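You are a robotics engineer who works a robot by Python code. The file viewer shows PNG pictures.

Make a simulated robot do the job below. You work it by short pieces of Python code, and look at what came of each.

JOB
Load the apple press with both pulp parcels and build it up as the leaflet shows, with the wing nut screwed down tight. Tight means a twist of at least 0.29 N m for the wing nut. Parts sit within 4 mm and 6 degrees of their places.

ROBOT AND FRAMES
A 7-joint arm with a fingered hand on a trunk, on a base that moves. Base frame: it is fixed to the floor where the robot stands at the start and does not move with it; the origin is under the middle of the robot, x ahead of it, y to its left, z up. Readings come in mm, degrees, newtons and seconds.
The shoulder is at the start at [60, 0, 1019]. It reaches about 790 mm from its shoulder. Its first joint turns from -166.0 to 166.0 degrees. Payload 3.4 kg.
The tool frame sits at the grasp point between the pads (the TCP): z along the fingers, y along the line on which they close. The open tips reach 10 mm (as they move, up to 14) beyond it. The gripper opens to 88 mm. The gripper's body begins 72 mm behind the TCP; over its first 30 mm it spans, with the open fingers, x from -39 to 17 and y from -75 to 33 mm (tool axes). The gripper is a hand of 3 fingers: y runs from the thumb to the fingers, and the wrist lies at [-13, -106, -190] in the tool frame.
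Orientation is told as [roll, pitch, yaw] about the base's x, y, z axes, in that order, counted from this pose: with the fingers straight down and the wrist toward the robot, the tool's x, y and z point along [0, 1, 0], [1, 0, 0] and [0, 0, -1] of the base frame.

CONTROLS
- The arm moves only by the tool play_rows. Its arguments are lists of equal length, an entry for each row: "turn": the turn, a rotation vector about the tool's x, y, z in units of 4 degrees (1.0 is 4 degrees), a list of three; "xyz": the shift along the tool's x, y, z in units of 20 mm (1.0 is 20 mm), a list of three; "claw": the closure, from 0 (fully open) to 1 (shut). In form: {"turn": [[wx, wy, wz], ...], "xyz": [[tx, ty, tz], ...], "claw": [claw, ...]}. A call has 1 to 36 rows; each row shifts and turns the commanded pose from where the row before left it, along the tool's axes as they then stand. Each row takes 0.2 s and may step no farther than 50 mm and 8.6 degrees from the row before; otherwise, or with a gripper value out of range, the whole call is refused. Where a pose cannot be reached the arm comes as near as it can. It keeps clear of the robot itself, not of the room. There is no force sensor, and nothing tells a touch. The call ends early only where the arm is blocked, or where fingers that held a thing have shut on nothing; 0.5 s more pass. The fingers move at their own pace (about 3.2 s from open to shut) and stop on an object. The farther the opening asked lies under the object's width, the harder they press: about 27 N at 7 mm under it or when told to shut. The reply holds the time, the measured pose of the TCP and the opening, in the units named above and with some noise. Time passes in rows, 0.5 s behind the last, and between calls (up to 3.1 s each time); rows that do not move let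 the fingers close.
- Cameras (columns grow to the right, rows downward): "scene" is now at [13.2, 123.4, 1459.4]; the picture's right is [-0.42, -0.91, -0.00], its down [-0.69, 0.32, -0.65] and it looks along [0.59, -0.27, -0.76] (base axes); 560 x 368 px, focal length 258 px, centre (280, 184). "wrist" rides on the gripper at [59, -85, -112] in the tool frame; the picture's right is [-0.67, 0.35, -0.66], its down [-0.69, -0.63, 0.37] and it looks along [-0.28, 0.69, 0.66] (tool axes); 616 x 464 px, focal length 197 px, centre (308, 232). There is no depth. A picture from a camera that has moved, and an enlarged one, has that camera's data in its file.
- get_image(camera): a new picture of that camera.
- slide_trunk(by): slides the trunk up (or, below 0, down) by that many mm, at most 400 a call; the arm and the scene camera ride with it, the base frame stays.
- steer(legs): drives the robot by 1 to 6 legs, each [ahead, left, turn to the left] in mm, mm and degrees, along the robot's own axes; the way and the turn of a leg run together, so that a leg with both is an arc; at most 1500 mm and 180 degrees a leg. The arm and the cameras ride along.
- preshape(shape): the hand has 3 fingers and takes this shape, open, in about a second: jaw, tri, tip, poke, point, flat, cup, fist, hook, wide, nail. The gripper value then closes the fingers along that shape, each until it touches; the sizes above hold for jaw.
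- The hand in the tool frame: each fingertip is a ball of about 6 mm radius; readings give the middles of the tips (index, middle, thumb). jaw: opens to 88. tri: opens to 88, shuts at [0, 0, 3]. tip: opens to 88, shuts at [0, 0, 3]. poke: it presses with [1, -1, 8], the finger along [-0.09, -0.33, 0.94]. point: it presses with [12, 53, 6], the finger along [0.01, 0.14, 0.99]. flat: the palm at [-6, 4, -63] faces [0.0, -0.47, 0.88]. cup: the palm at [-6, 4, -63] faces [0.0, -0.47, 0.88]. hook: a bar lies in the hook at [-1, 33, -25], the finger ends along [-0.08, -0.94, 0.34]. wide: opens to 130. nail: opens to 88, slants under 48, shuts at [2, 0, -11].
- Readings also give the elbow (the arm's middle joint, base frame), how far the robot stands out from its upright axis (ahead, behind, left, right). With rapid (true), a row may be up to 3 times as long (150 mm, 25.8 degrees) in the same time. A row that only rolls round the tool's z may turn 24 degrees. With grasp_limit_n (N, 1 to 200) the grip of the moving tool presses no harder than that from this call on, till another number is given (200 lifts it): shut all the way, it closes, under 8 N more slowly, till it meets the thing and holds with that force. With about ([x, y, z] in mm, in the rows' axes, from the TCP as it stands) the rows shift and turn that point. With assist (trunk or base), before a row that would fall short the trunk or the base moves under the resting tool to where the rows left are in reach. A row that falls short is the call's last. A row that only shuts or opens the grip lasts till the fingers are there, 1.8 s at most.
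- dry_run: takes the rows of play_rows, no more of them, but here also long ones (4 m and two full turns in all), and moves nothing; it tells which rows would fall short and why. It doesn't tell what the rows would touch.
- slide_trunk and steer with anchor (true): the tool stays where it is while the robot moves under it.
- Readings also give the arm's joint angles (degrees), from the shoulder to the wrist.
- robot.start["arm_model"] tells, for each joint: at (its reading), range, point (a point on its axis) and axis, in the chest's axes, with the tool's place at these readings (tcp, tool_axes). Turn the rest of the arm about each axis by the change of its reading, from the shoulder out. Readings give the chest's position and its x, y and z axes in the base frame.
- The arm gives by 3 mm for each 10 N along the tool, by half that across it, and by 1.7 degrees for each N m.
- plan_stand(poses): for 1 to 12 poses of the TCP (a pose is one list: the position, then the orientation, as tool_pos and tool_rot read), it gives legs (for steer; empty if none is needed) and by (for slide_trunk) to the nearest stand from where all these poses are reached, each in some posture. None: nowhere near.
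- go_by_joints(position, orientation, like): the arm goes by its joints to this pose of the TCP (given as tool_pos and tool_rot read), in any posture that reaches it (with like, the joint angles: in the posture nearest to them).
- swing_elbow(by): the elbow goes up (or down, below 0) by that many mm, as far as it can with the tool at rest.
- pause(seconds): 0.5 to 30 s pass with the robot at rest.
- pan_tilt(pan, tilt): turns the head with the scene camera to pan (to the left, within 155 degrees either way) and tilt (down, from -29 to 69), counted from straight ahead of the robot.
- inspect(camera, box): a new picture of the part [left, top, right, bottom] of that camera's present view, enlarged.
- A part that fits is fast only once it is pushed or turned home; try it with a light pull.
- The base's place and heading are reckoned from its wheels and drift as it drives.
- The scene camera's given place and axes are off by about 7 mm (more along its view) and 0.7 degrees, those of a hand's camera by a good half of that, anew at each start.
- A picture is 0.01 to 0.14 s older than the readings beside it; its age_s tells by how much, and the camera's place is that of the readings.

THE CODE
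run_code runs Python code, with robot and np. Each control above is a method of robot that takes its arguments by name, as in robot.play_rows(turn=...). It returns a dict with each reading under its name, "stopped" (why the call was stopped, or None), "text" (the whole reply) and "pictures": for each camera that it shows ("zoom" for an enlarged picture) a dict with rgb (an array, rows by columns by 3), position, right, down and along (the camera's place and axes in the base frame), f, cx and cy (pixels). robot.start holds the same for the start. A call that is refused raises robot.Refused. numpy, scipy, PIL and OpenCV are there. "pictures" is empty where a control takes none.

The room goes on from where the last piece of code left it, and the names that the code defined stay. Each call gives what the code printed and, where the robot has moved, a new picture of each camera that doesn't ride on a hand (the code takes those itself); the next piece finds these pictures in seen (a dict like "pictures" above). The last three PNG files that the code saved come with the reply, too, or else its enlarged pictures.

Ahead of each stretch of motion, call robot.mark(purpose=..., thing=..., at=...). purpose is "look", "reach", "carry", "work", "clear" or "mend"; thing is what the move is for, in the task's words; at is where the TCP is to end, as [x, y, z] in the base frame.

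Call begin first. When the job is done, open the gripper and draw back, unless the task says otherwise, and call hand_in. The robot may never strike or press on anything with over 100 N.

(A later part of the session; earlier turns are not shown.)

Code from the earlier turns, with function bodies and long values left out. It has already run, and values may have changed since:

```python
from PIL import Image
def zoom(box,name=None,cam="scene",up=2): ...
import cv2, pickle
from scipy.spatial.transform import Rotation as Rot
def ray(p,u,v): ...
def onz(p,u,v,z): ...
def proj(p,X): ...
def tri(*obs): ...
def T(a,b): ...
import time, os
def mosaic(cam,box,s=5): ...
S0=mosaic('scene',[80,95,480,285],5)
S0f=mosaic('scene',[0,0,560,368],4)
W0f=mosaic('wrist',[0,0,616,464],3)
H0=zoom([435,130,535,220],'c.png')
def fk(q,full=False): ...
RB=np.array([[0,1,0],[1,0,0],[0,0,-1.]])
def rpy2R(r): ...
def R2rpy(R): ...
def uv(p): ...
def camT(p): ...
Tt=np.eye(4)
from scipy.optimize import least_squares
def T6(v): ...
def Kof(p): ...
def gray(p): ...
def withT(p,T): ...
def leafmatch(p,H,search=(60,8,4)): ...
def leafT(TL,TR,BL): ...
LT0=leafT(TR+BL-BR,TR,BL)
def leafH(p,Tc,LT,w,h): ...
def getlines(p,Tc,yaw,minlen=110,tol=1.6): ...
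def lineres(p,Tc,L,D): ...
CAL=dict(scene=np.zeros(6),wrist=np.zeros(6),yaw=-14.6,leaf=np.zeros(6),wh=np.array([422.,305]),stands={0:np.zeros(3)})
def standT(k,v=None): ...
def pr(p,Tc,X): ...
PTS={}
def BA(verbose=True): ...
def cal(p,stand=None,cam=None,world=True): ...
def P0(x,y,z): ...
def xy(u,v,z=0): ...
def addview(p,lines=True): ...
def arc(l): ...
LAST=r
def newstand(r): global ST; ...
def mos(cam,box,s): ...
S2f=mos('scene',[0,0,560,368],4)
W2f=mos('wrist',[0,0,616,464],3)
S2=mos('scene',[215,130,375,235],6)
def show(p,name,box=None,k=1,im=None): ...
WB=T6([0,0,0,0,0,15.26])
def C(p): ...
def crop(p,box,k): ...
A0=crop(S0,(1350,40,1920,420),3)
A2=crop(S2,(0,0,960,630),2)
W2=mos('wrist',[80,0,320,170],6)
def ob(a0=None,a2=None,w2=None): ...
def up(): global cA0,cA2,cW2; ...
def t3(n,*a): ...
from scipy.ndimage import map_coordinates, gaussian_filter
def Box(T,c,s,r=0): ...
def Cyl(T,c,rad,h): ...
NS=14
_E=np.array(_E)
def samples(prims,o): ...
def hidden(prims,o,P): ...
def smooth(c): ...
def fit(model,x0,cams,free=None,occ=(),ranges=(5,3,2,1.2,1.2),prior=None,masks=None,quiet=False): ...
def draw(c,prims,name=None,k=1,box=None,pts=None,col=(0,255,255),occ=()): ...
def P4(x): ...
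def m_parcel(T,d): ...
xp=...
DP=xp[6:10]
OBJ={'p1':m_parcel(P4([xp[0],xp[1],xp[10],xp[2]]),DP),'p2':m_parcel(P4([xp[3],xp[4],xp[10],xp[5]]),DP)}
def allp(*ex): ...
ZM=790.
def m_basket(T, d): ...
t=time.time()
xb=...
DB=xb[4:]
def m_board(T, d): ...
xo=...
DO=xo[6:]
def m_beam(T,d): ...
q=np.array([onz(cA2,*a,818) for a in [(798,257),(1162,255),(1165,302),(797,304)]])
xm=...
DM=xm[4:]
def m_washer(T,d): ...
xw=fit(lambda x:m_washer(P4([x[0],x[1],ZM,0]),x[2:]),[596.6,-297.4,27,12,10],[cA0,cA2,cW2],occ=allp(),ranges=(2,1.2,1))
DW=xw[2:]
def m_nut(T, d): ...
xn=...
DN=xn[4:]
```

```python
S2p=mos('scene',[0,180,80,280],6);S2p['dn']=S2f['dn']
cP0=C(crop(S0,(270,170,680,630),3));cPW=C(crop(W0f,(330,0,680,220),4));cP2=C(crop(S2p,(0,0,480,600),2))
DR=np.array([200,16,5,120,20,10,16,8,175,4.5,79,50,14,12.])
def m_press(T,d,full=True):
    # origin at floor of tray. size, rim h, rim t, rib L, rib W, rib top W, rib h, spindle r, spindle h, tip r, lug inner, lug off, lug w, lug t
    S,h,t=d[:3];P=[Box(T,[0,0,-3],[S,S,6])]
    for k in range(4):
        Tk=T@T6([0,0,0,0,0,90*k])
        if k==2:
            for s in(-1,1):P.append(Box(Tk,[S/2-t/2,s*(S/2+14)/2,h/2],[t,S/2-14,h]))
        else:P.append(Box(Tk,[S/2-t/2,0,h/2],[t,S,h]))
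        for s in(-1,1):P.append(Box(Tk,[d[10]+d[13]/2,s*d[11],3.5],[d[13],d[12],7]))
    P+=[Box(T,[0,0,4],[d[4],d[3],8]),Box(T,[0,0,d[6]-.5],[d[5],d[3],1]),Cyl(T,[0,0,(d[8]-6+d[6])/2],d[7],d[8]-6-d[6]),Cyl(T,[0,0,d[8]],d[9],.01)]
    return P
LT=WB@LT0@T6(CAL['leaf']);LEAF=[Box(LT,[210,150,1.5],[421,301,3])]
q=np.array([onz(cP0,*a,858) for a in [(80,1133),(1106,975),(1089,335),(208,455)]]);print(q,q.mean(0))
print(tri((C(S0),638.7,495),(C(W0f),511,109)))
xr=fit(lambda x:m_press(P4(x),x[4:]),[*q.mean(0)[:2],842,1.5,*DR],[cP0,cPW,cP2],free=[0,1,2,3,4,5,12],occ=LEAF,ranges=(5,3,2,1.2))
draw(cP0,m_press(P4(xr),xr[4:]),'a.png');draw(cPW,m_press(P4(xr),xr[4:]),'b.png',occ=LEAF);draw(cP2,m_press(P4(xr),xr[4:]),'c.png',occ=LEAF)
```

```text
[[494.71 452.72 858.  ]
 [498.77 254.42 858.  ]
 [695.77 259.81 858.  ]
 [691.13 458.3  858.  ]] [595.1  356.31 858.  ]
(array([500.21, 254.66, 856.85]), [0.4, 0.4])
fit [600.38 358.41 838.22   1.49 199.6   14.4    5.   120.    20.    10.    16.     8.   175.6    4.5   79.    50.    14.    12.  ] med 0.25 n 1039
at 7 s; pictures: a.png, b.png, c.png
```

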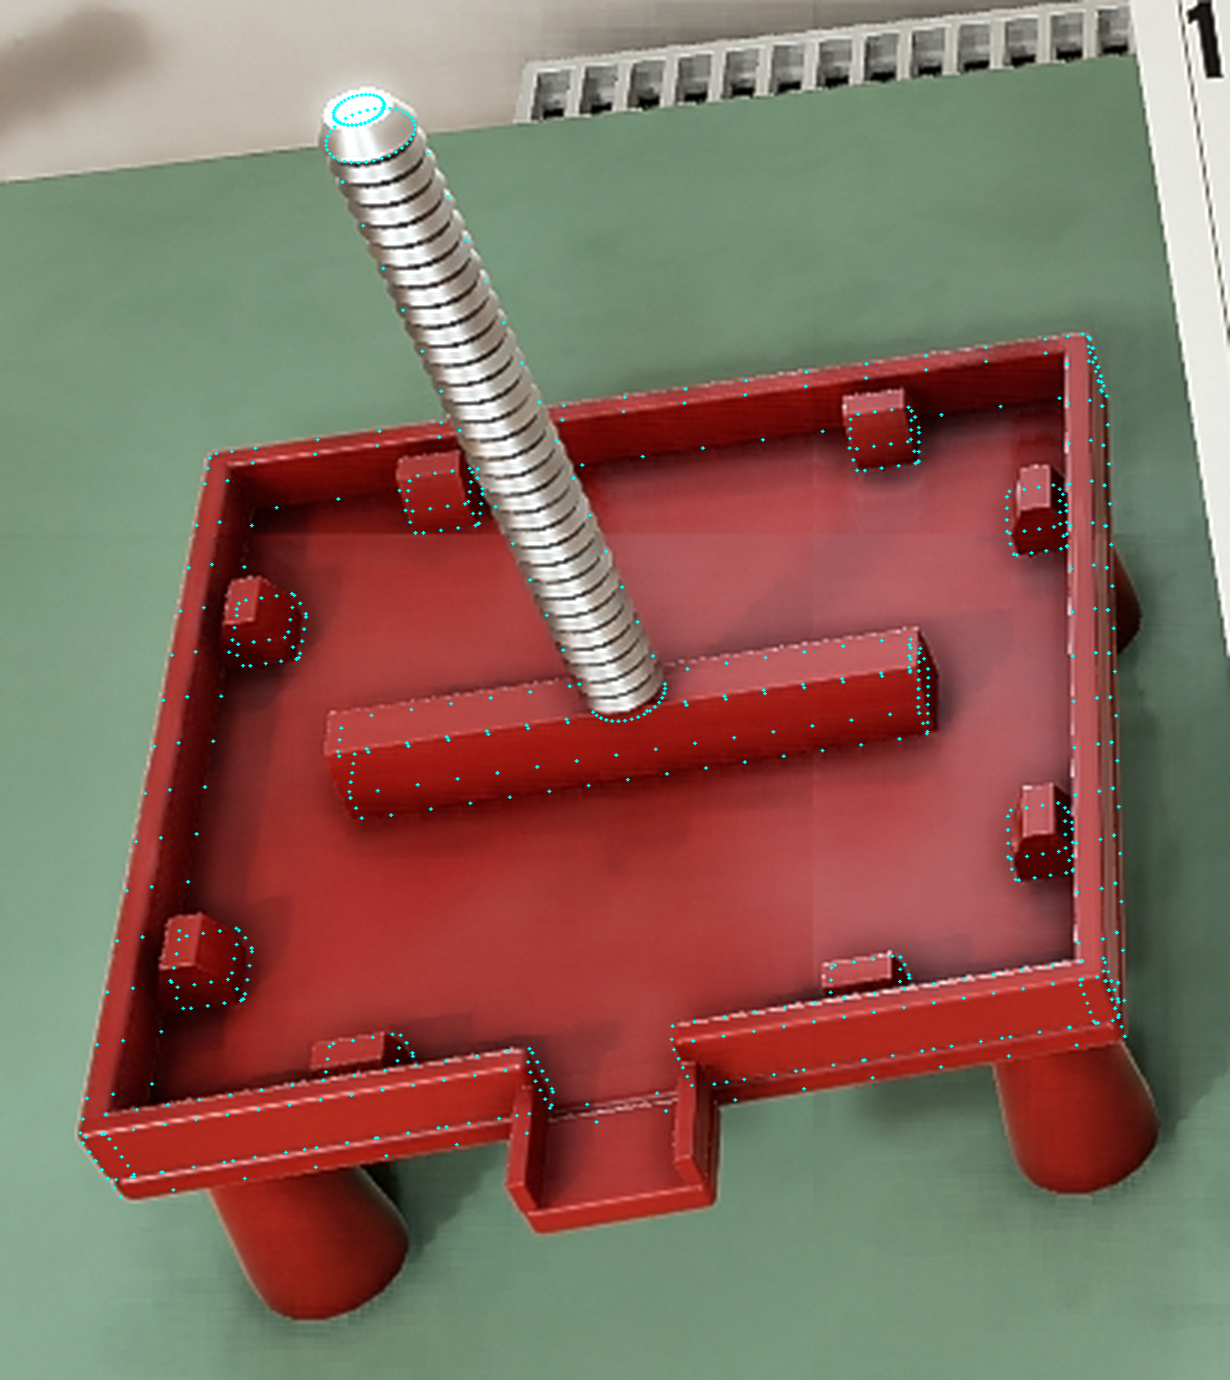

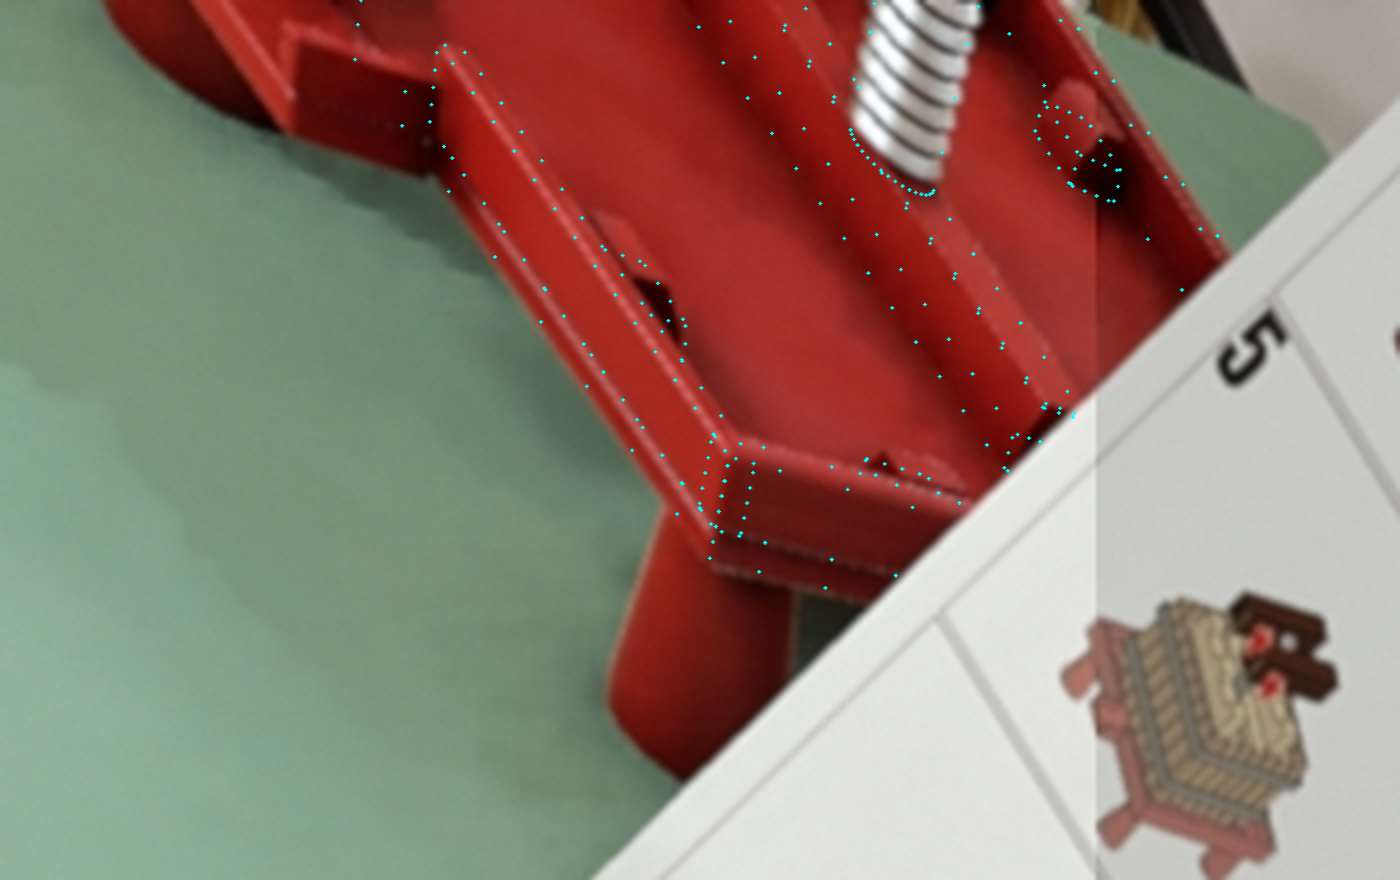

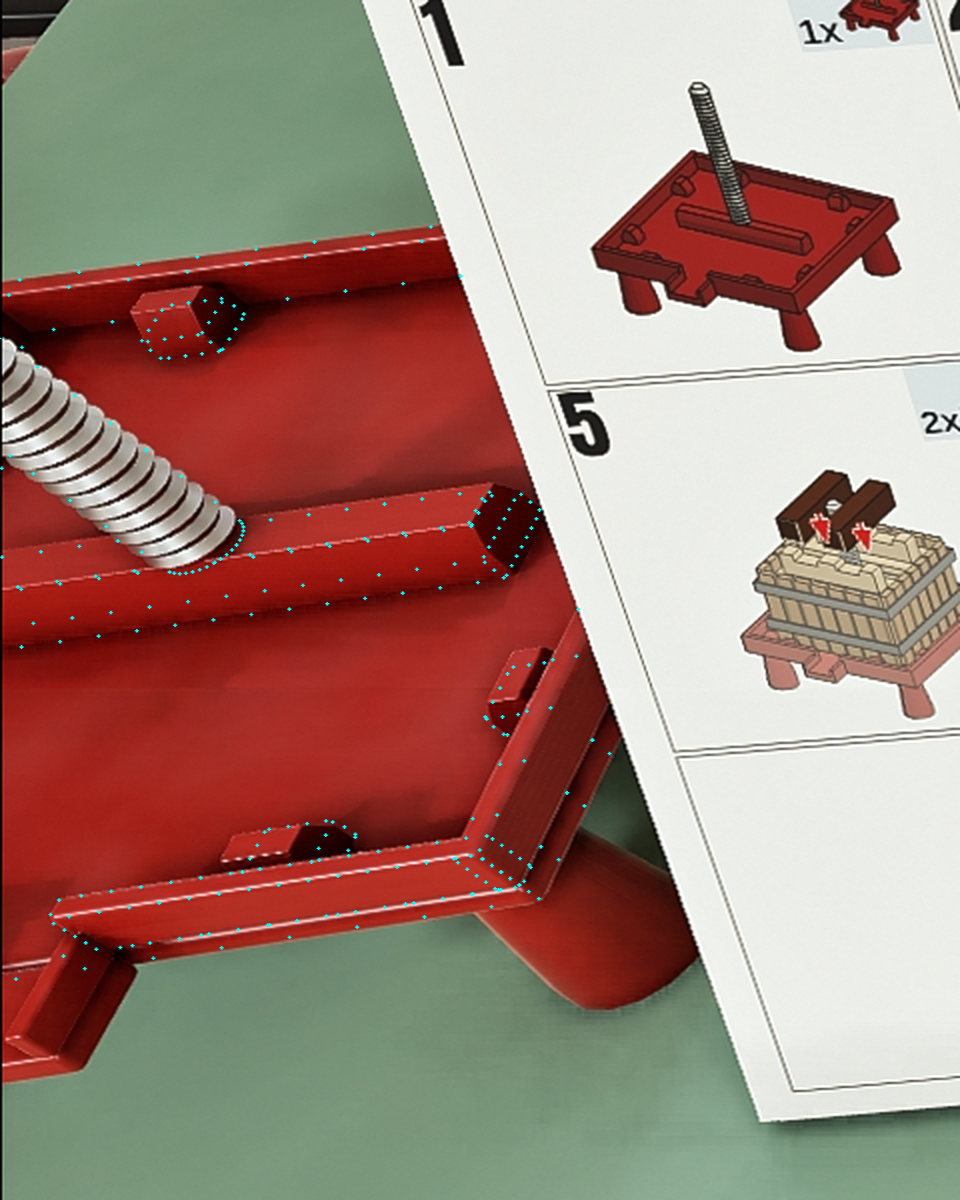

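```python
def toolT(r):
    T=np.eye(4);T[:3,:3]=rpy2R(r['tool_rot']);T[:3,3]=r['tool_pos'];return T
np.set_printoptions(precision=4);print(np.linalg.inv(toolT(LAST))@camT(W2f));np.set_printoptions(precision=2)
H0['cam']='scene';H0['stand']=0;Ti=np.linalg.inv(Tt)
for n,a,b in [('iDIP',(291,341),(962,665)),('iPIP',(357,303),(1008,645)),('tIP',(665,592),(846,962)),('itip',(262,352),(955,688)),('ttip',(662,640),(810,1022)),('tMCP',(722,470),(985,915)),('iMCP',(505,215),(1130,620)),('tbase',(765,345),(1180,790))]:
    X,e=tri((cal(H0),a[0]/2,a[1]/2),(cal(W0f),*b));print(n,(Ti@np.r_[X,1])[:3],e)
from scipy.spatial.transform import Slerp
def B2W(): return WB@standT(ST)
def now(): return B2W()@toolT(LAST)
def pose(p,yaw=0,lean=0,pitch=0):
    T=np.eye(4);T[:3,:3]=Rot.from_euler('ZXY',[yaw,lean,-pitch],degrees=True).as_matrix()@RB;T[:3,3]=p;return T
def desc(T): 
    e=Rot.from_matrix(T[:3,:3]@RB.T).as_euler('ZXY',degrees=True);return np.r_[T[:3,3],e[0],e[1],-e[2]]
def sh(T,d): T=T.copy();T[:3,3]+=d;return T
def lerp(A,B,t):
    T=np.eye(4);T[:3,3]=A[:3,3]*(1-t)+B[:3,3]*t;T[:3,:3]=A[:3,:3]@cv2.Rodrigues(Rot.from_matrix(A[:3,:3].T@B[:3,:3]).as_rotvec()*t)[0];return T
def dist(A,B): return np.linalg.norm(A[:3,3]-B[:3,3]),np.degrees(Rot.from_matrix(A[:3,:3].T@B[:3,:3]).magnitude())
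def path(W,v=40,w=7.5,blend=40,ease=2.0):
    n=len(W)-1;v=np.broadcast_to(v,n);bl=np.r_[0,np.broadcast_to(blend,max(n-1,0)),0];D=[W[0]];V=[]
    L=[max(dist(W[i],W[i+1])[0],1e-3) for i in range(n)]
    for i in range(n):
        a=min(.5,bl[i]/L[i]);b=1-min(.5,bl[i+1]/L[i])
        for t in np.linspace(a,b,21)[1:]:D.append(lerp(W[i],W[i+1],t));V.append(v[i])
        if i<n-1 and bl[i+1]>0:
            A=D[-1];E=lerp(W[i+1],W[i+2],min(.5,bl[i+1]/L[i+1]))
            for t in np.linspace(0,1,21)[1:]:D.append(lerp(lerp(A,W[i+1],t),lerp(W[i+1],E,t),t));V.append(v[i]*(1-t)+v[i+1]*t)
    s=np.r_[0,np.cumsum([max(d/vv,a/w,1e-9) for (d,a),vv in zip([dist(D[i],D[i+1]) for i in range(len(D)-1)],V)])]
    N=1
    while True:
        k=np.arange(N);sp=np.minimum(1,np.minimum(k+1,N-k)/(ease+1))
        if sp.sum()>=s[-1]:break
        N+=1
    out=[]
    for x in np.cumsum(sp)/sp.sum()*s[-1]:
        i=min(np.searchsorted(s,x),len(s)-1);out.append(lerp(D[i-1],D[i],min(1,(x-s[i-1])/(s[i]-s[i-1]))))
    return out
def rows(A,Ps):
    tu=[];xyz=[]
    for B in Ps:
        E=np.linalg.inv(A)@B;tu.append([round(float(x),5) for x in np.degrees(Rot.from_matrix(E[:3,:3]).as_rotvec())/4]);xyz.append([round(float(x),5) for x in E[:3,3]/20]);A=B
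    return tu,xyz
CLAW=0.;LOG=[]
def wd(w): return float(np.clip(1-w/88,0,1))
def play(Ps,claw=None,span=(0,1),dry=False,A=None,**kw):
    global LAST,CLAW,CMD
    A=now() if A is None else A;tu,xyz=rows(A,Ps);n=len(Ps)
    if claw is None:cl=[CLAW]*n
    elif np.isscalar(claw):cl=[float(CLAW+(claw-CLAW)*np.clip(((i+1)/n-span[0])/(span[1]-span[0]),0,1)) for i in range(n)]
    else:cl=list(map(float,claw))
    if dry:
        r=robot.dry_run(turn=tu[:36],xyz=xyz[:36],claw=cl[:36]);print(n,'rows:',r['text']);return r
    for i in range(0,n,36):
        r=robot.play_rows(turn=tu[i:i+36],xyz=xyz[i:i+36],claw=cl[i:i+36],**kw);LAST=r;CLAW=cl[i:i+36][-1]
        LOG.append({k:v for k,v in r.items() if k!='pictures'})
        if r['stopped']:print('STOPPED',r['text']);break
    CMD=Ps[-1];T=now();print(n,'rows t',r['time_s'],'at',desc(T),'err',T[:3,3]-Ps[-1][:3,3],'%.2f'%dist(T,Ps[-1])[1],'w',r['gripper_width'],'q',r['joint angles']);return r
def go(W,claw=None,span=(0,1),dry=False,v=40,w=7.5,blend=40,ease=2.,A=None,**kw):
    A=now() if A is None else A
    return play(path([A]+list(W),v,w,blend,ease),claw,span,dry,A,**kw)
def mark(p,thing,T):
    X=T[:3,3] if np.ndim(T)==2 else np.array(T)
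    robot.mark(purpose=p,thing=thing,at=[round(float(x),1) for x in (np.linalg.inv(B2W())@np.r_[X,1])[:3]])
def basepose():
    x,y,h=LAST['robot x, y, heading'];T=B2W()@T6([x,y,0,0,0,h]);return np.r_[T[:2,3],np.degrees(np.arctan2(T[1,0],T[0,0]))]
print(desc(now()),basepose())
G1=pose([589,-451,846],0,25)
go([sh(G1,[-20,-20,130]),sh(G1,[0,0,60])],claw=wd(74),dry=True);
```

```text
[[  -0.6692   -0.6855   -0.2868   60.2115]
 [   0.3495   -0.6309    0.6927  -82.9269]
 [  -0.6558    0.3633    0.6618 -111.2357]
 [   0.        0.        0.        1.    ]]
iDIP [11.19 45.38 -9.37] [0.3, 0.3]
iPIP [ 12.73  37.93 -30.34] [0.7, 0.7]
tIP [  8.22 -44.34 -15.93] [0.2, 0.2]
itip [ 2.73 52.77  5.2 ] [0.4, 0.4]
ttip [  0.22 -49.84   0.96] [0.7, 0.7]
tMCP [  3.28 -35.12 -42.88] [0.3, 0.3]
iMCP [  8.9   25.72 -65.52] [0.1, 0.1]
tbase [ 11.12 -27.   -78.19] [1.7, 1.7]
[ 193.98 -811.34 1090.4    -0.31   -0.      0.3 ] [  60.94 -470.48   -0.11]
17 rows: every row is in reach
fingertips at the last pose, as now bent (base frame): [[503.0, -597.0, 904.0], [501.0, -609.0, 897.0], [406.0, -576.0, 903.0]]
at 7 s; pictures: scene
```

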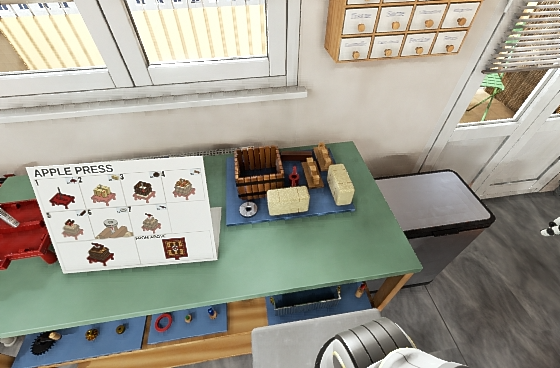

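```python
G1=pose([589,-451,846],0,20)
mark('reach','first pulp parcel',G1)
go([sh(G1,[-20,-20,130]),sh(G1,[0,0,55])],claw=wd(76),blend=60,v=[42,25])
W3f=mos('wrist',[0,0,616,464],3);S3=mos('scene',[215,110,400,260],6)
addview(W3f)
def tips(T=None): 
    T=now() if T is None else T;return np.array(LAST['fingertips'])@T[:3,:3].T+T[:3,3]
print(LAST['fingertips']);print((np.linalg.inv(toolT(LAST))@camT(W3f))[:3,3])
draw(C(W3f),allp(),'a.png',pts=tips());draw(C(S3),OBJ['p1'],'b.png',k=1.5,pts=tips())
```

```text
18 rows t 11.4 at [ 589.85 -451.24  898.3    -0.05   19.7    -0.11] err [ 0.85 -0.24 -2.7 ] 0.32 w 73.8 q [-10.9, 19.8, -21.9, 113.3, 70.9, 29.3, -59.8]
view 5 None
[[5.3, 44.9, 2.7], [-8.9, 44.3, 3.7], [0.5, -45.3, 2.5]]
[  60.4   -85.94 -111.73]
at 11 s; pictures: scene, a.png, b.png
```

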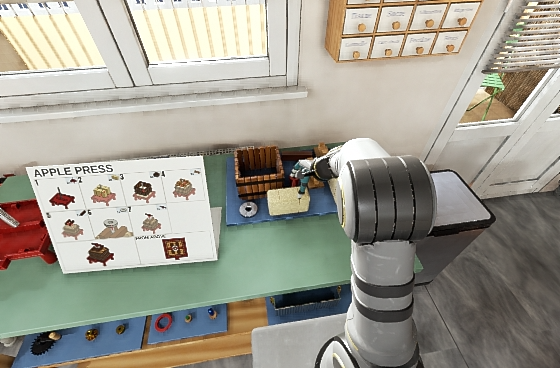

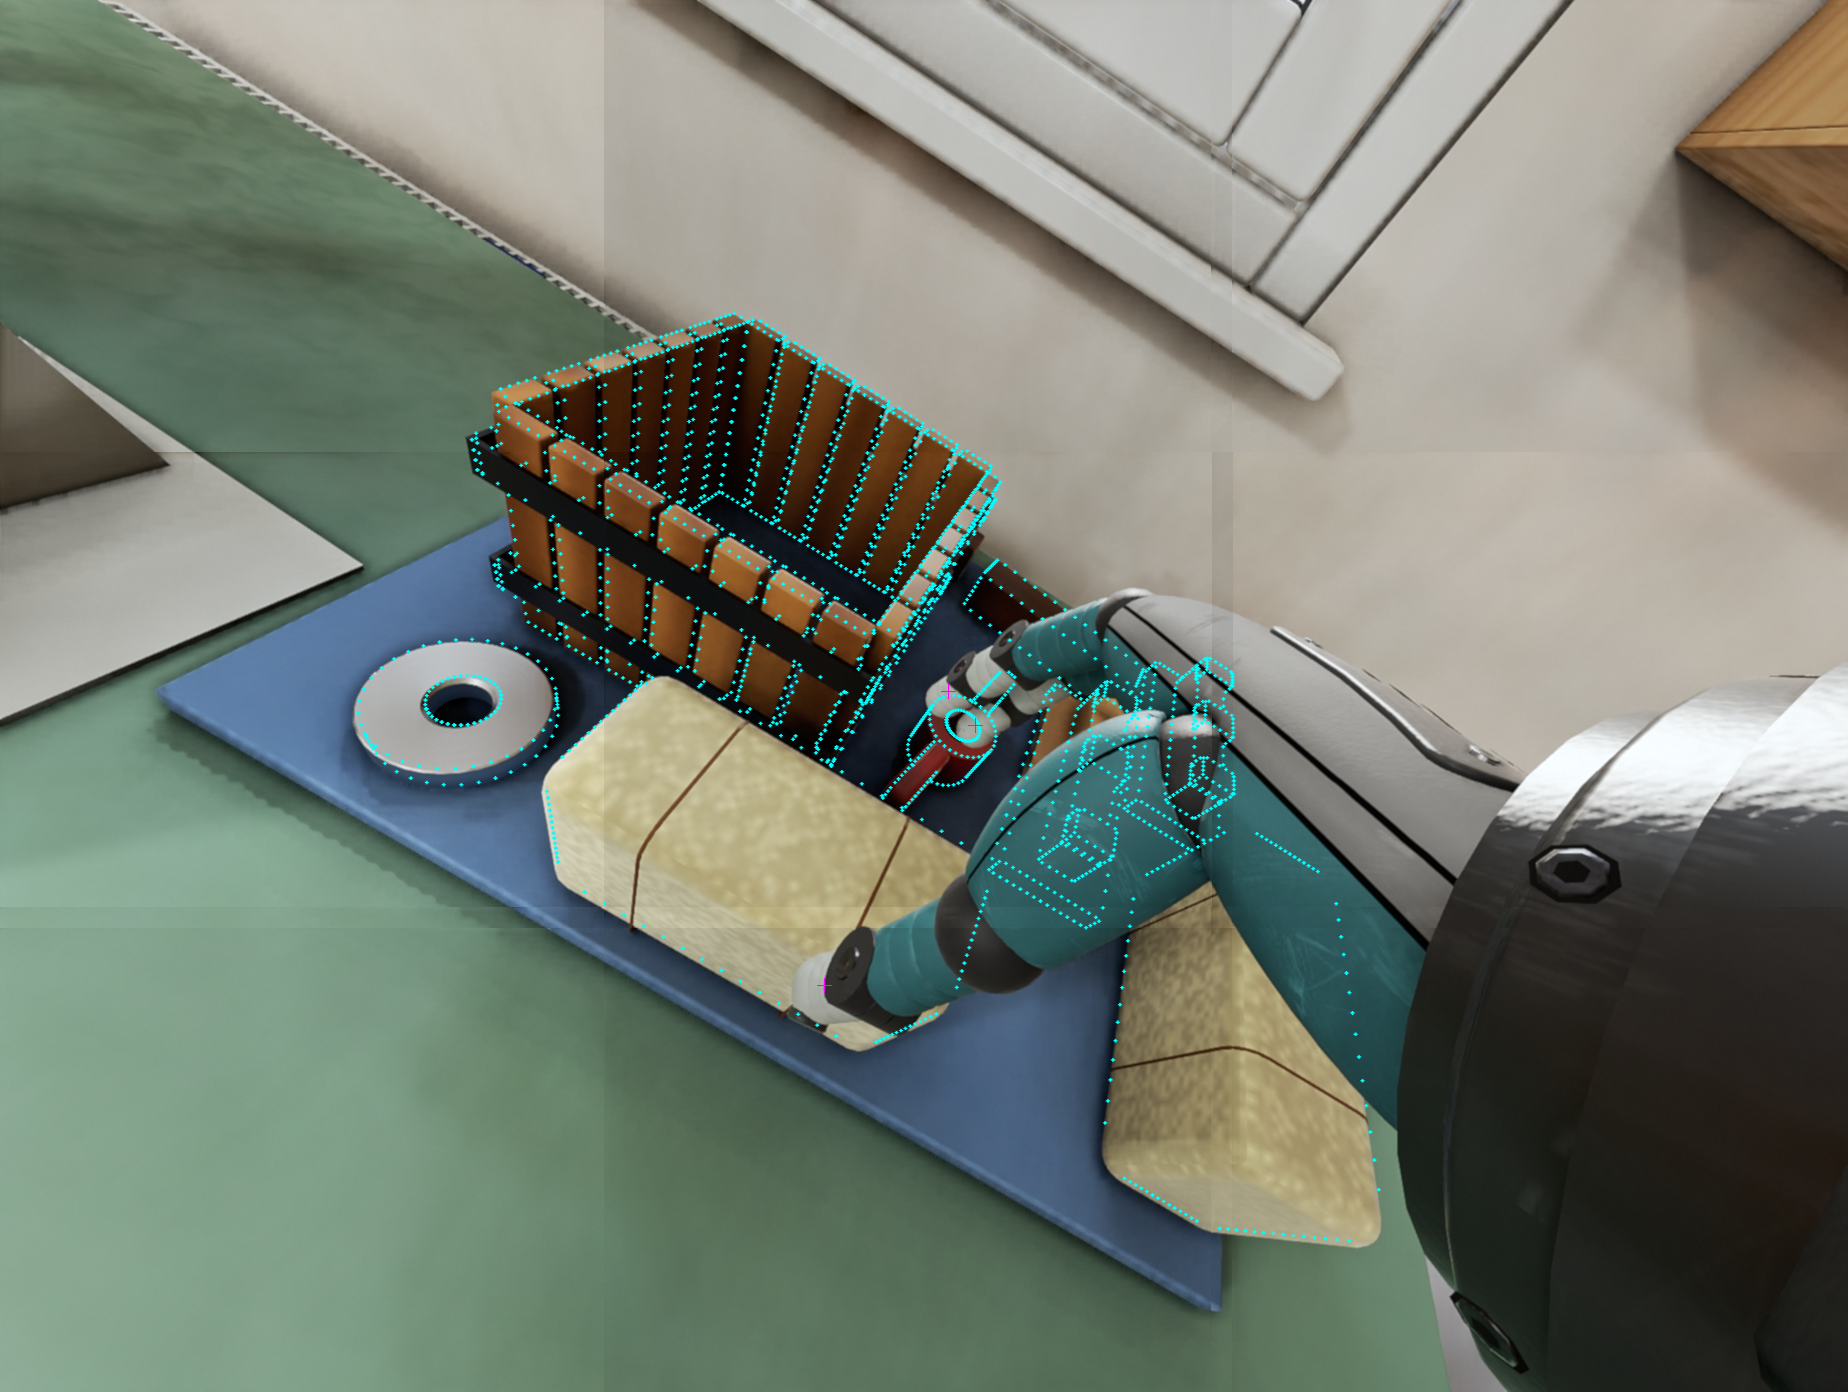

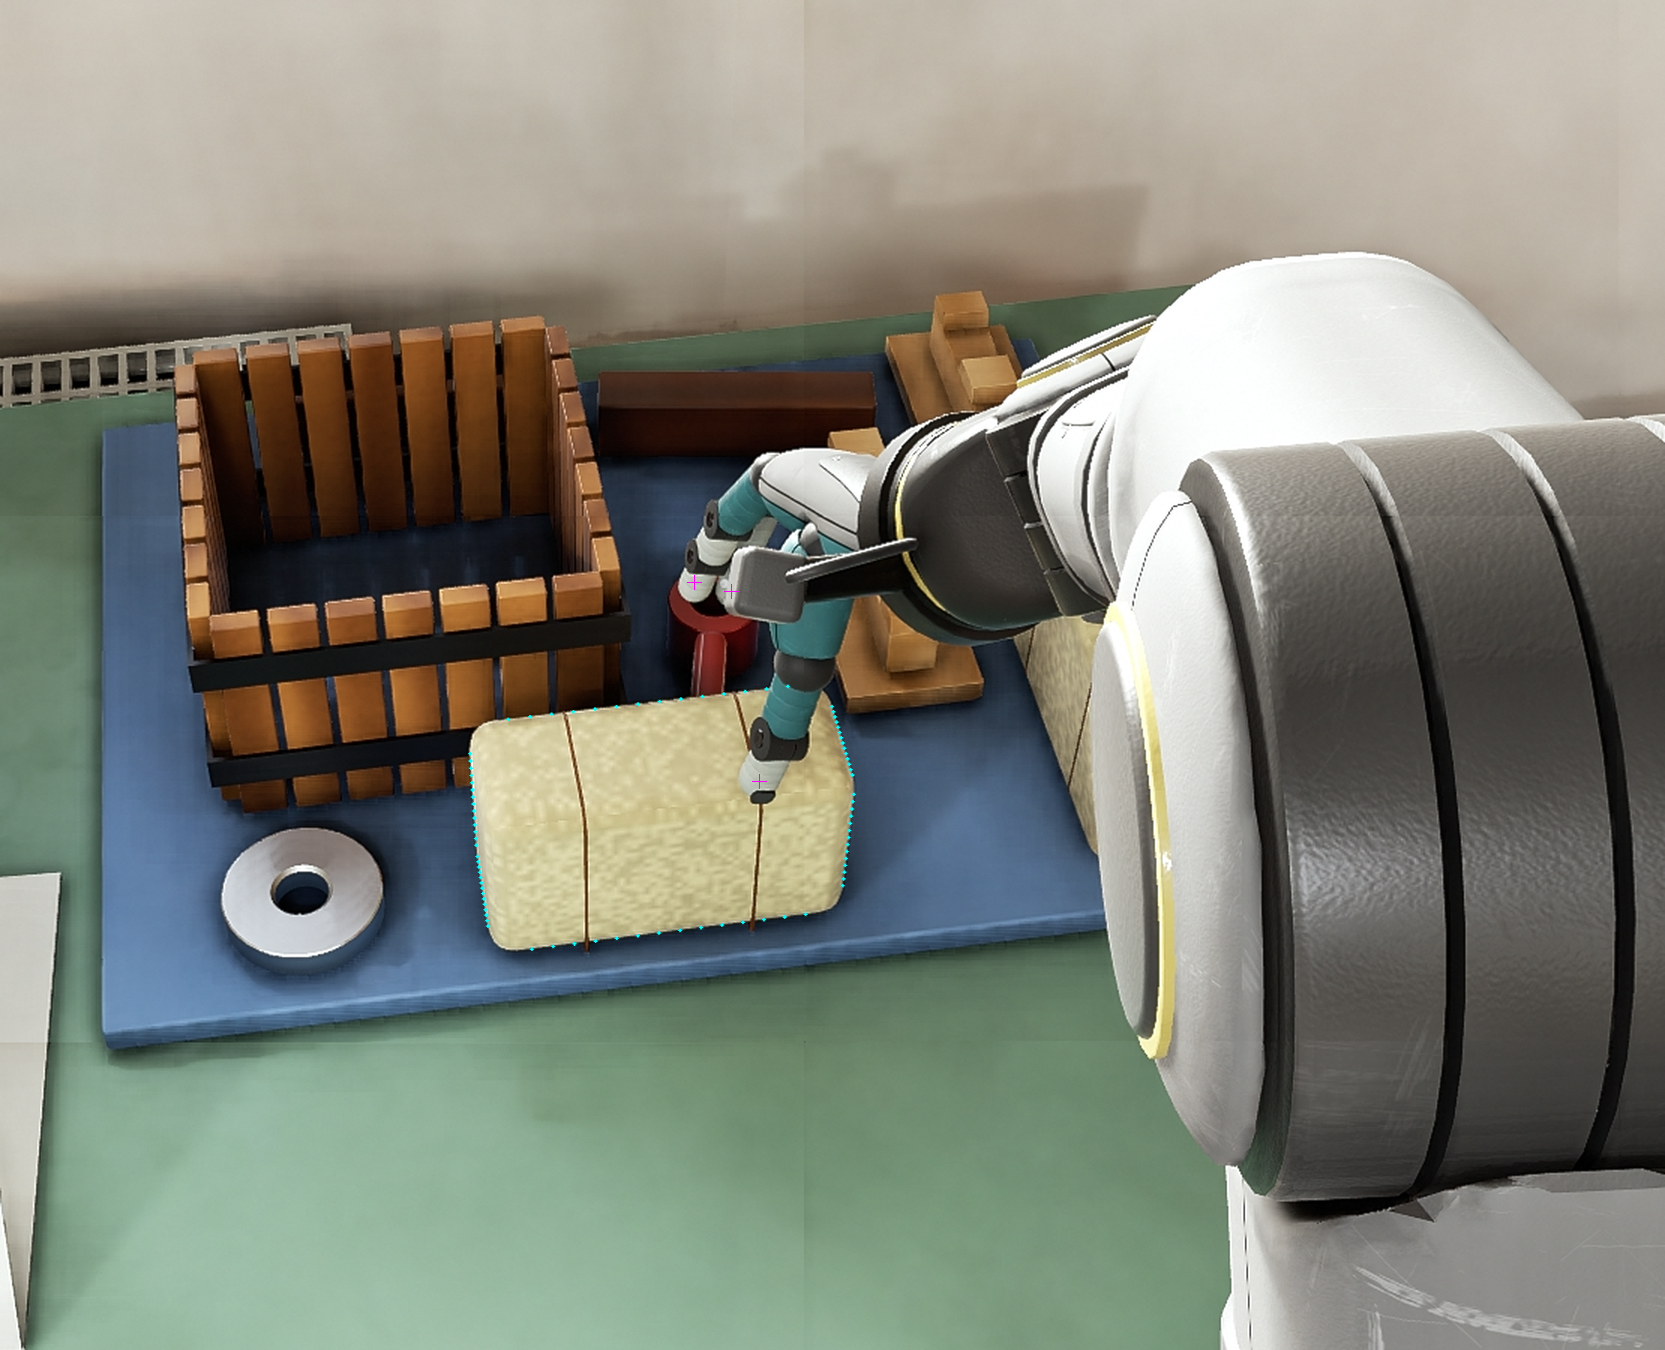

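```python
HP=np.array([[1848,660],[1650,680],[1530,760],[1380,660],[1140,575],[1000,610],[935,660],[910,700],[945,750],[1000,750],[1030,735],[960,830],[925,900],[840,915],[775,970],[775,1060],[830,1070],[930,1040],[1060,990],[1210,895],[1390,1140],[1430,1392],[1848,1392]])/3
def handmask(c,extra=None,HPo=None):
    m=np.zeros(c['rgb'].shape[:2],np.uint8);k=c['f']/196.7
    cv2.fillPoly(m,[np.int32(((HP if HPo is None else HPo)-[308,232])*k+[c['cx'],c['cy']])],1)
    if extra is not None:cv2.fillPoly(m,[np.int32((np.array(extra)-[308,232])*k+[c['cx'],c['cy']])],1)
    c['mask']=m>0;return c
def moved(prims,T): return [(k,T@A,a,b) for k,A,a,b in prims]
def locate(c,prims,occ=(),ranges=(4,2.5,1.5,1,1),prior=[3,3,3,.4,.4,.4]):
    Tc=camT(c);Tci=np.linalg.inv(Tc)
    x=fit(lambda x:moved(prims,Tc@np.linalg.inv(T6(x))@Tci),np.zeros(6),[c],occ=occ,ranges=ranges,prior=prior)
    return withT(c,Tc@T6(x))
DB[6]=20.5;OBJ['basket']=m_basket(P4(xb),DB)
c=locate(handmask(C(W3f)),allp())
print(camT(c)[:3,3]-camT(C(W3f))[:3,3])
def v6(T):return np.r_[T[:3,3],np.degrees(Rot.from_matrix(T[:3,:3]).as_rotvec())]
MT0=np.linalg.inv(Tt)@camT(cal(W0f))
print('mount0',MT0[:3,3])
for n,T in(('read',now()),('cmd',CMD)):
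    M=np.linalg.inv(T)@camT(c);print(n,M[:3,3],v6(M@np.linalg.inv(MT0)))
cs=C(crop(S3,(0,0,1110,900),1.5));Ti=np.linalg.inv(now())
for n,a,b in [('iDIP',(690,556),(961,668)),('iPIP',(711,520),(1007,643)),('tIP',(760,738),(847,962)),('itip',(693,587),(945,694)),('ttip',(757,781),(820,990))]:
    X,e=tri((cs,*a),(c,*b));print(n,(Ti@np.r_[X,1])[:3],e)
print(LAST['text'])
def chestT(r):
    T=np.eye(4);T[:3,:3]=np.array(r['chest axes']).T;T[:3,3]=r['chest position'];return T
print(desc(B2W()@chestT(LAST)@fk(LAST['joint angles'])))
```

```text
fit [ 1.04 -1.36  1.04 -0.1  -0.07  0.01] med 0.19 n 1535
[ 1.94 -0.24  0.44]
mount0 [  61.14  -82.15 -111.97]
read [  61.2   -82.59 -112.02] [ 0.13 -0.38 -0.05 -0.04  0.04 -0.  ]
cmd [  60.7   -81.52 -109.37] [-1.01  0.47  2.4   0.05 -0.26  0.04]
iDIP [ 7.76 52.15 -2.93] [0.0, 0.0]
iPIP [  9.63  46.63 -25.15] [0.1, 0.1]
tIP [  8.13 -44.54 -16.44] [0.2, 0.2]
itip [ 6.57 42.72  1.75] [0.7, 0.7]
ttip [  0.57 -44.45   3.36] [0.2, 0.2]
time_s: 11.4
tool_pos: [454.0, -589.5, 898.3]
tool_rot: [19.7, 0.1, -14.9]
gripper_width: 73.8
shape: jaw
fingertips: [[5.3, 44.9, 2.7], [-8.9, 44.3, 3.7], [0.5, -45.3, 2.5]]
joint angles: [-10.9, 19.8, -21.9, 113.3, 70.9, 29.3, -59.8]
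elbow: [114.8, -507.9, 1253.6]
joints allow a turn about the tool's z of: [10.0, -130.0]
trunk travel left (down, up): [-492.0, 98.0]
robot x, y, heading: [-62.1, -472.2, -15.0]
stands out: [593.0, 273.0, 279.0, 277.0]
chest position: [-64.5, -470.9, 1019.6]
chest axes: [[0.9654, -0.2608, 0.0002], [0.2608, 0.9654, -0.0005], [-0.0001, 0.0005, 1.0]]
head pan, tilt: [-8.0, 48.0]
[ 589.71 -451.86  899.09   -0.08   19.72   -0.21]
at 11 s; pictures: none, as the robot has not moved
```

```python
MT=lerp(MT0,np.linalg.inv(now())@camT(c),0.6)
def wpic(box=(0,0,616,464),s=3):
    p=mos('wrist',list(box),s);p['tool']=now();return handmask(withT(p,now()@MT))
def spic(box,s=6):
    p=mos('scene',list(box),s);p['tool']=now();return C(p)
def hold(n=1,claw=None,**kw):
    global CMD
    T=now();c=CMD;r=play([T]*n,[CLAW if claw is None else claw]*n,A=T,**kw);CMD=c;return r
go([G1],v=16)
hold(1,1.0);print(LAST['text'])
TG=now();HELD=np.linalg.inv(TG)@P4([xp[0],xp[1],ZM,xp[2]])
```

```text
6 rows t 13.2 at [ 590.39 -451.72  848.2    -0.07   20.2     0.11] err [ 1.39 -0.72  2.2 ] 0.25 w 73.8 q [-5.8, 27.0, -16.5, 114.3, 87.3, 27.6, -77.3]
1 rows t 15.2 at [ 589.88 -451.75  848.3     0.03   20.2     0.11] err [-0.51 -0.03  0.1 ] 0.10 w 41.4 q [-5.8, 26.9, -16.5, 114.4, 87.3, 27.6, -77.3]
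time_s: 15.2
tool_pos: [453.9, -590.0, 848.3]
tool_rot: [20.2, -0.1, -14.9]
gripper_width: 41.4
shape: jaw
fingertips: [[4.8, 27.6, 3.0], [-10.4, 27.0, 3.2], [-0.3, -31.6, 1.7]]
joint angles: [-5.8, 26.9, -16.5, 114.4, 87.3, 27.6, -77.3]
elbow: [138.6, -516.3, 1236.7]
joints allow a turn about the tool's z of: [10.0, -140.0]
trunk travel left (down, up): [-492.0, 98.0]
robot x, y, heading: [-62.1, -472.2, -15.0]
stands out: [587.0, 273.0, 279.0, 277.0]
chest position: [-64.6, -470.8, 1019.6]
chest axes: [[0.9654, -0.2608, 0.0003], [0.2608, 0.9654, -0.0006], [-0.0002, 0.0006, 1.0]]
head pan, tilt: [-8.0, 48.0]
at 15 s; pictures: scene
```

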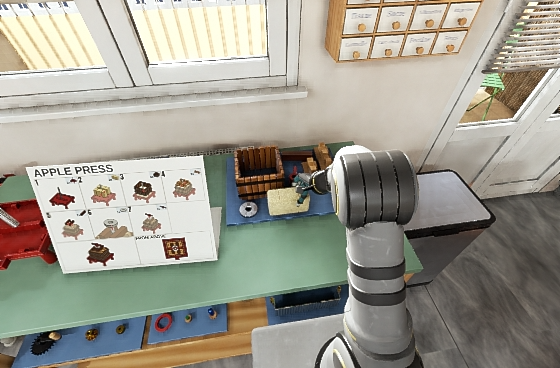

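```python
cw=wpic((150,170,400,380),5);cs=spic((250,160,343,221))
draw(cw,OBJ['p1']+OBJ['w'],'a.png',pts=tips());draw(cs,OBJ['p1'],'b.png',k=2,pts=tips())
x=fit(lambda x:m_parcel(P4([xp[0],xp[1],ZM,xp[2]])@T6(x),DP),np.zeros(6),[cw,cs])
```

```text
fit [ 0.05 -0.91  0.03 -0.1   0.1  -0.75] med 0.17 n 131
at 15 s; pictures: a.png, b.png
```

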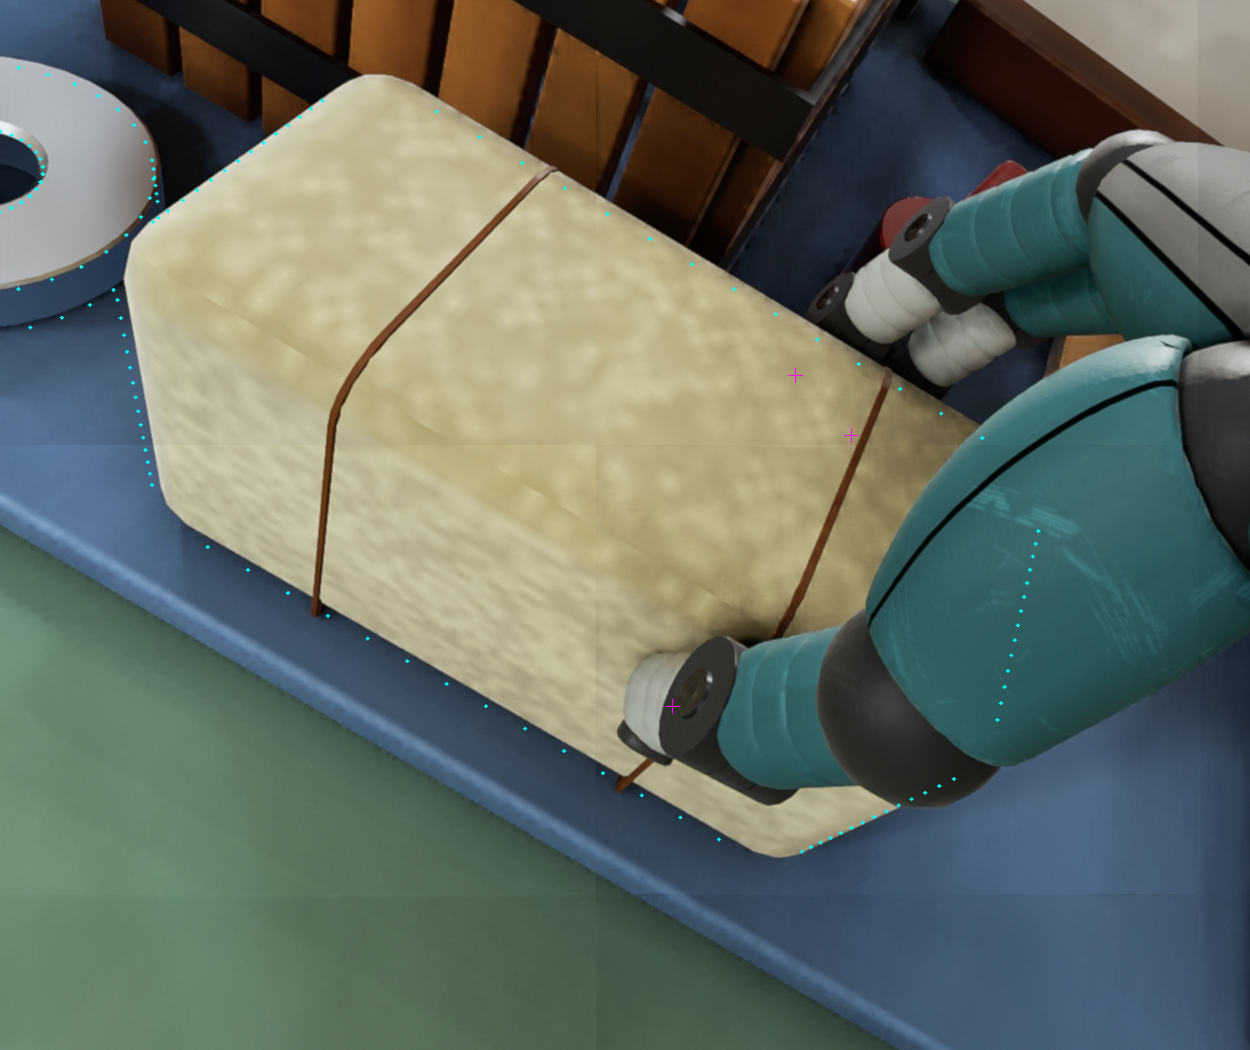

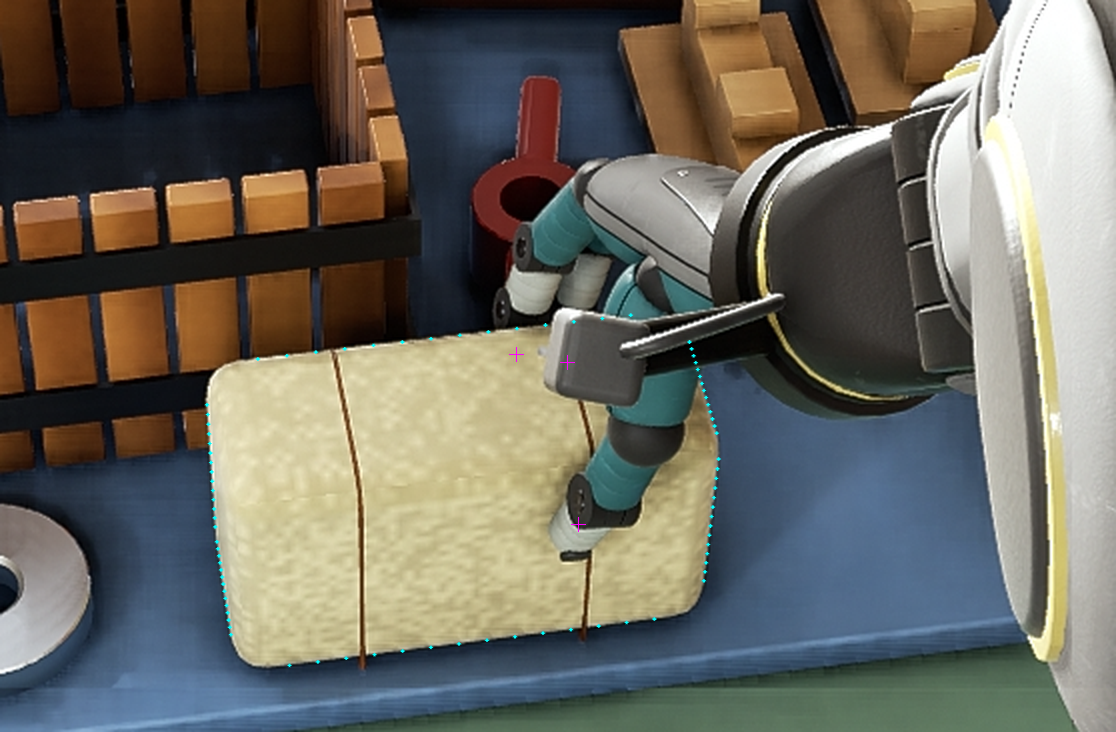

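```python
cw=wpic((0,0,460,464),3)
c=locate(cw,OBJ['basket']+OBJ['w']+OBJ['m1'],occ=OBJ['p1'])
Tv=camT(c)@np.linalg.inv(MT);print(desc(Tv),desc(now()))
p=robot.get_image(camera='wrist')['pictures']['wrist'];p['cam']='wrist';p['stand']=ST;print(camT(C(p))[:3,3],camT(c)[:3,3],camT(cw)[:3,3])
print(desc(B2W()@chestT(LAST)@fk(LAST['joint angles'])))
x=fit(lambda x:m_parcel(P4([xp[0],xp[1],ZM,xp[2]])@T6(x),DP),np.zeros(6),[c,cs])
draw(c,allp(),'a.png')
```

```text
fit [-1.8   1.3   1.45 -0.02 -0.05 -0.01] med 0.19 n 1238
[ 589.36 -450.85  845.75    0.04   20.22    0.06] [ 589.88 -451.75  848.3     0.03   20.2     0.11]
[ 505.42 -433.02  972.1 ] [ 506.81 -432.17  971.91] [ 507.25 -432.99  974.39]
[ 589.35 -451.56  847.57    0.01   20.21   -0.11]
fit [-0.03 -0.15 -0.34  0.21  0.21  0.2 ] med 0.12 n 131
at 15 s; pictures: a.png
```

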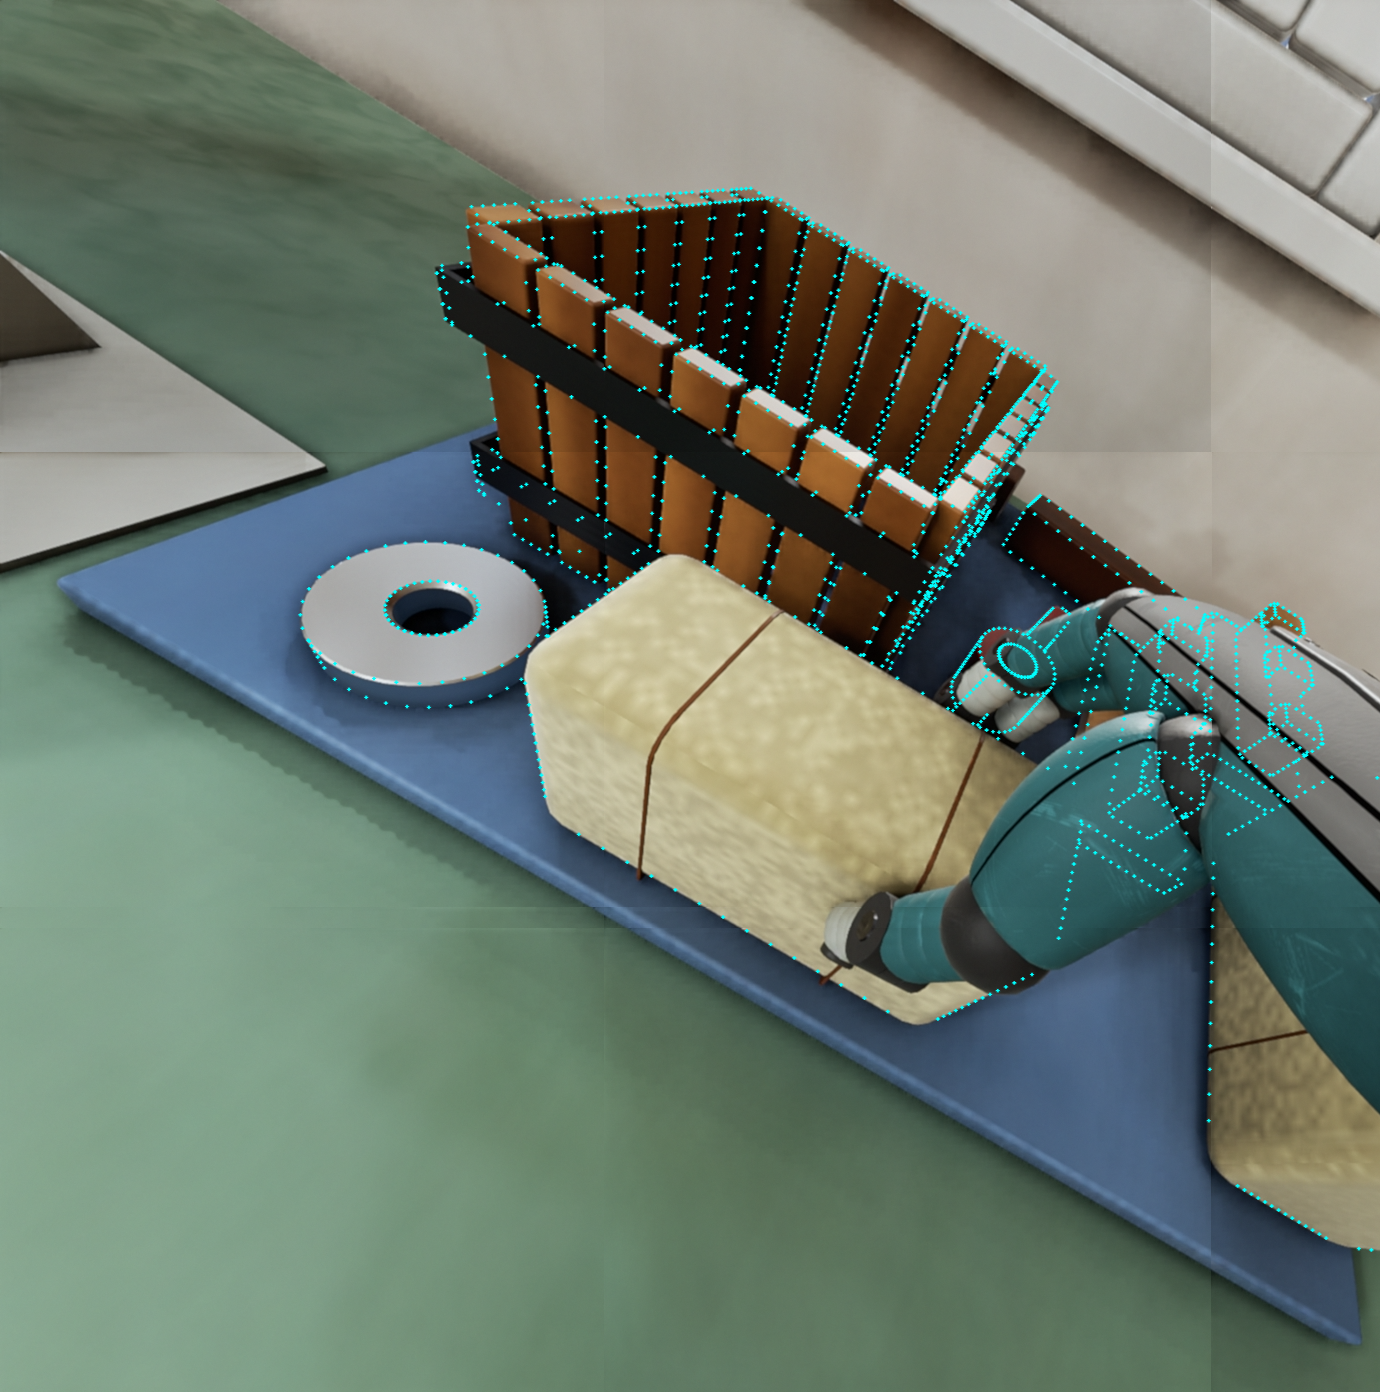

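```python
HELD=np.linalg.inv(Tv)@P4([xp[0],xp[1],ZM,xp[2]])
def wpic(box=(0,0,460,464),s=3):
    p=mos('wrist',list(box),s);c=handmask(C(p));c['tool']=camT(c)@np.linalg.inv(MT);return c
def pictool():
    p=robot.get_image(camera='wrist')['pictures']['wrist'];p['cam']='wrist';p['stand']=ST;return camT(C(p))@np.linalg.inv(MT)
print(desc(pictool()))
PR=P4(xr)
mark('carry','first pulp parcel',(PR@np.r_[-39,-25,56,1])[:3])
go([sh(now(),[0,0,30])],v=10)
print(desc(pictool()))
cw=wpic();cs=spic((250,150,343,221))
x=fit(lambda x:m_parcel(cw['tool']@T6(x)@HELD,DP),np.zeros(6),[cw,cs],ranges=(10,6,4,2,1.2))
P=m_parcel(cw['tool']@T6(x)@HELD,DP);draw(cw,P,'a.png',box=(300,400,1300,1150));draw(cs,P,'b.png',k=2)
```

```text
[ 587.56 -451.66  845.67    0.05   20.18   -0.15]
5 rows t 16.5 at [ 589.08 -449.89  877.2     0.12   19.9     0.11] err [-0.8   1.86 -1.1 ] 0.32 w 40.4 q [-8.0, 22.5, -18.7, 114.1, 77.8, 28.0, -67.3]
[ 588.59 -450.86  876.15    0.09   19.91   -0.08]
fit [ 0.18  2.48  2.44  0.78 -7.96 -1.21] med 0.14 n 123
at 17 s; pictures: scene, a.png, b.png
```

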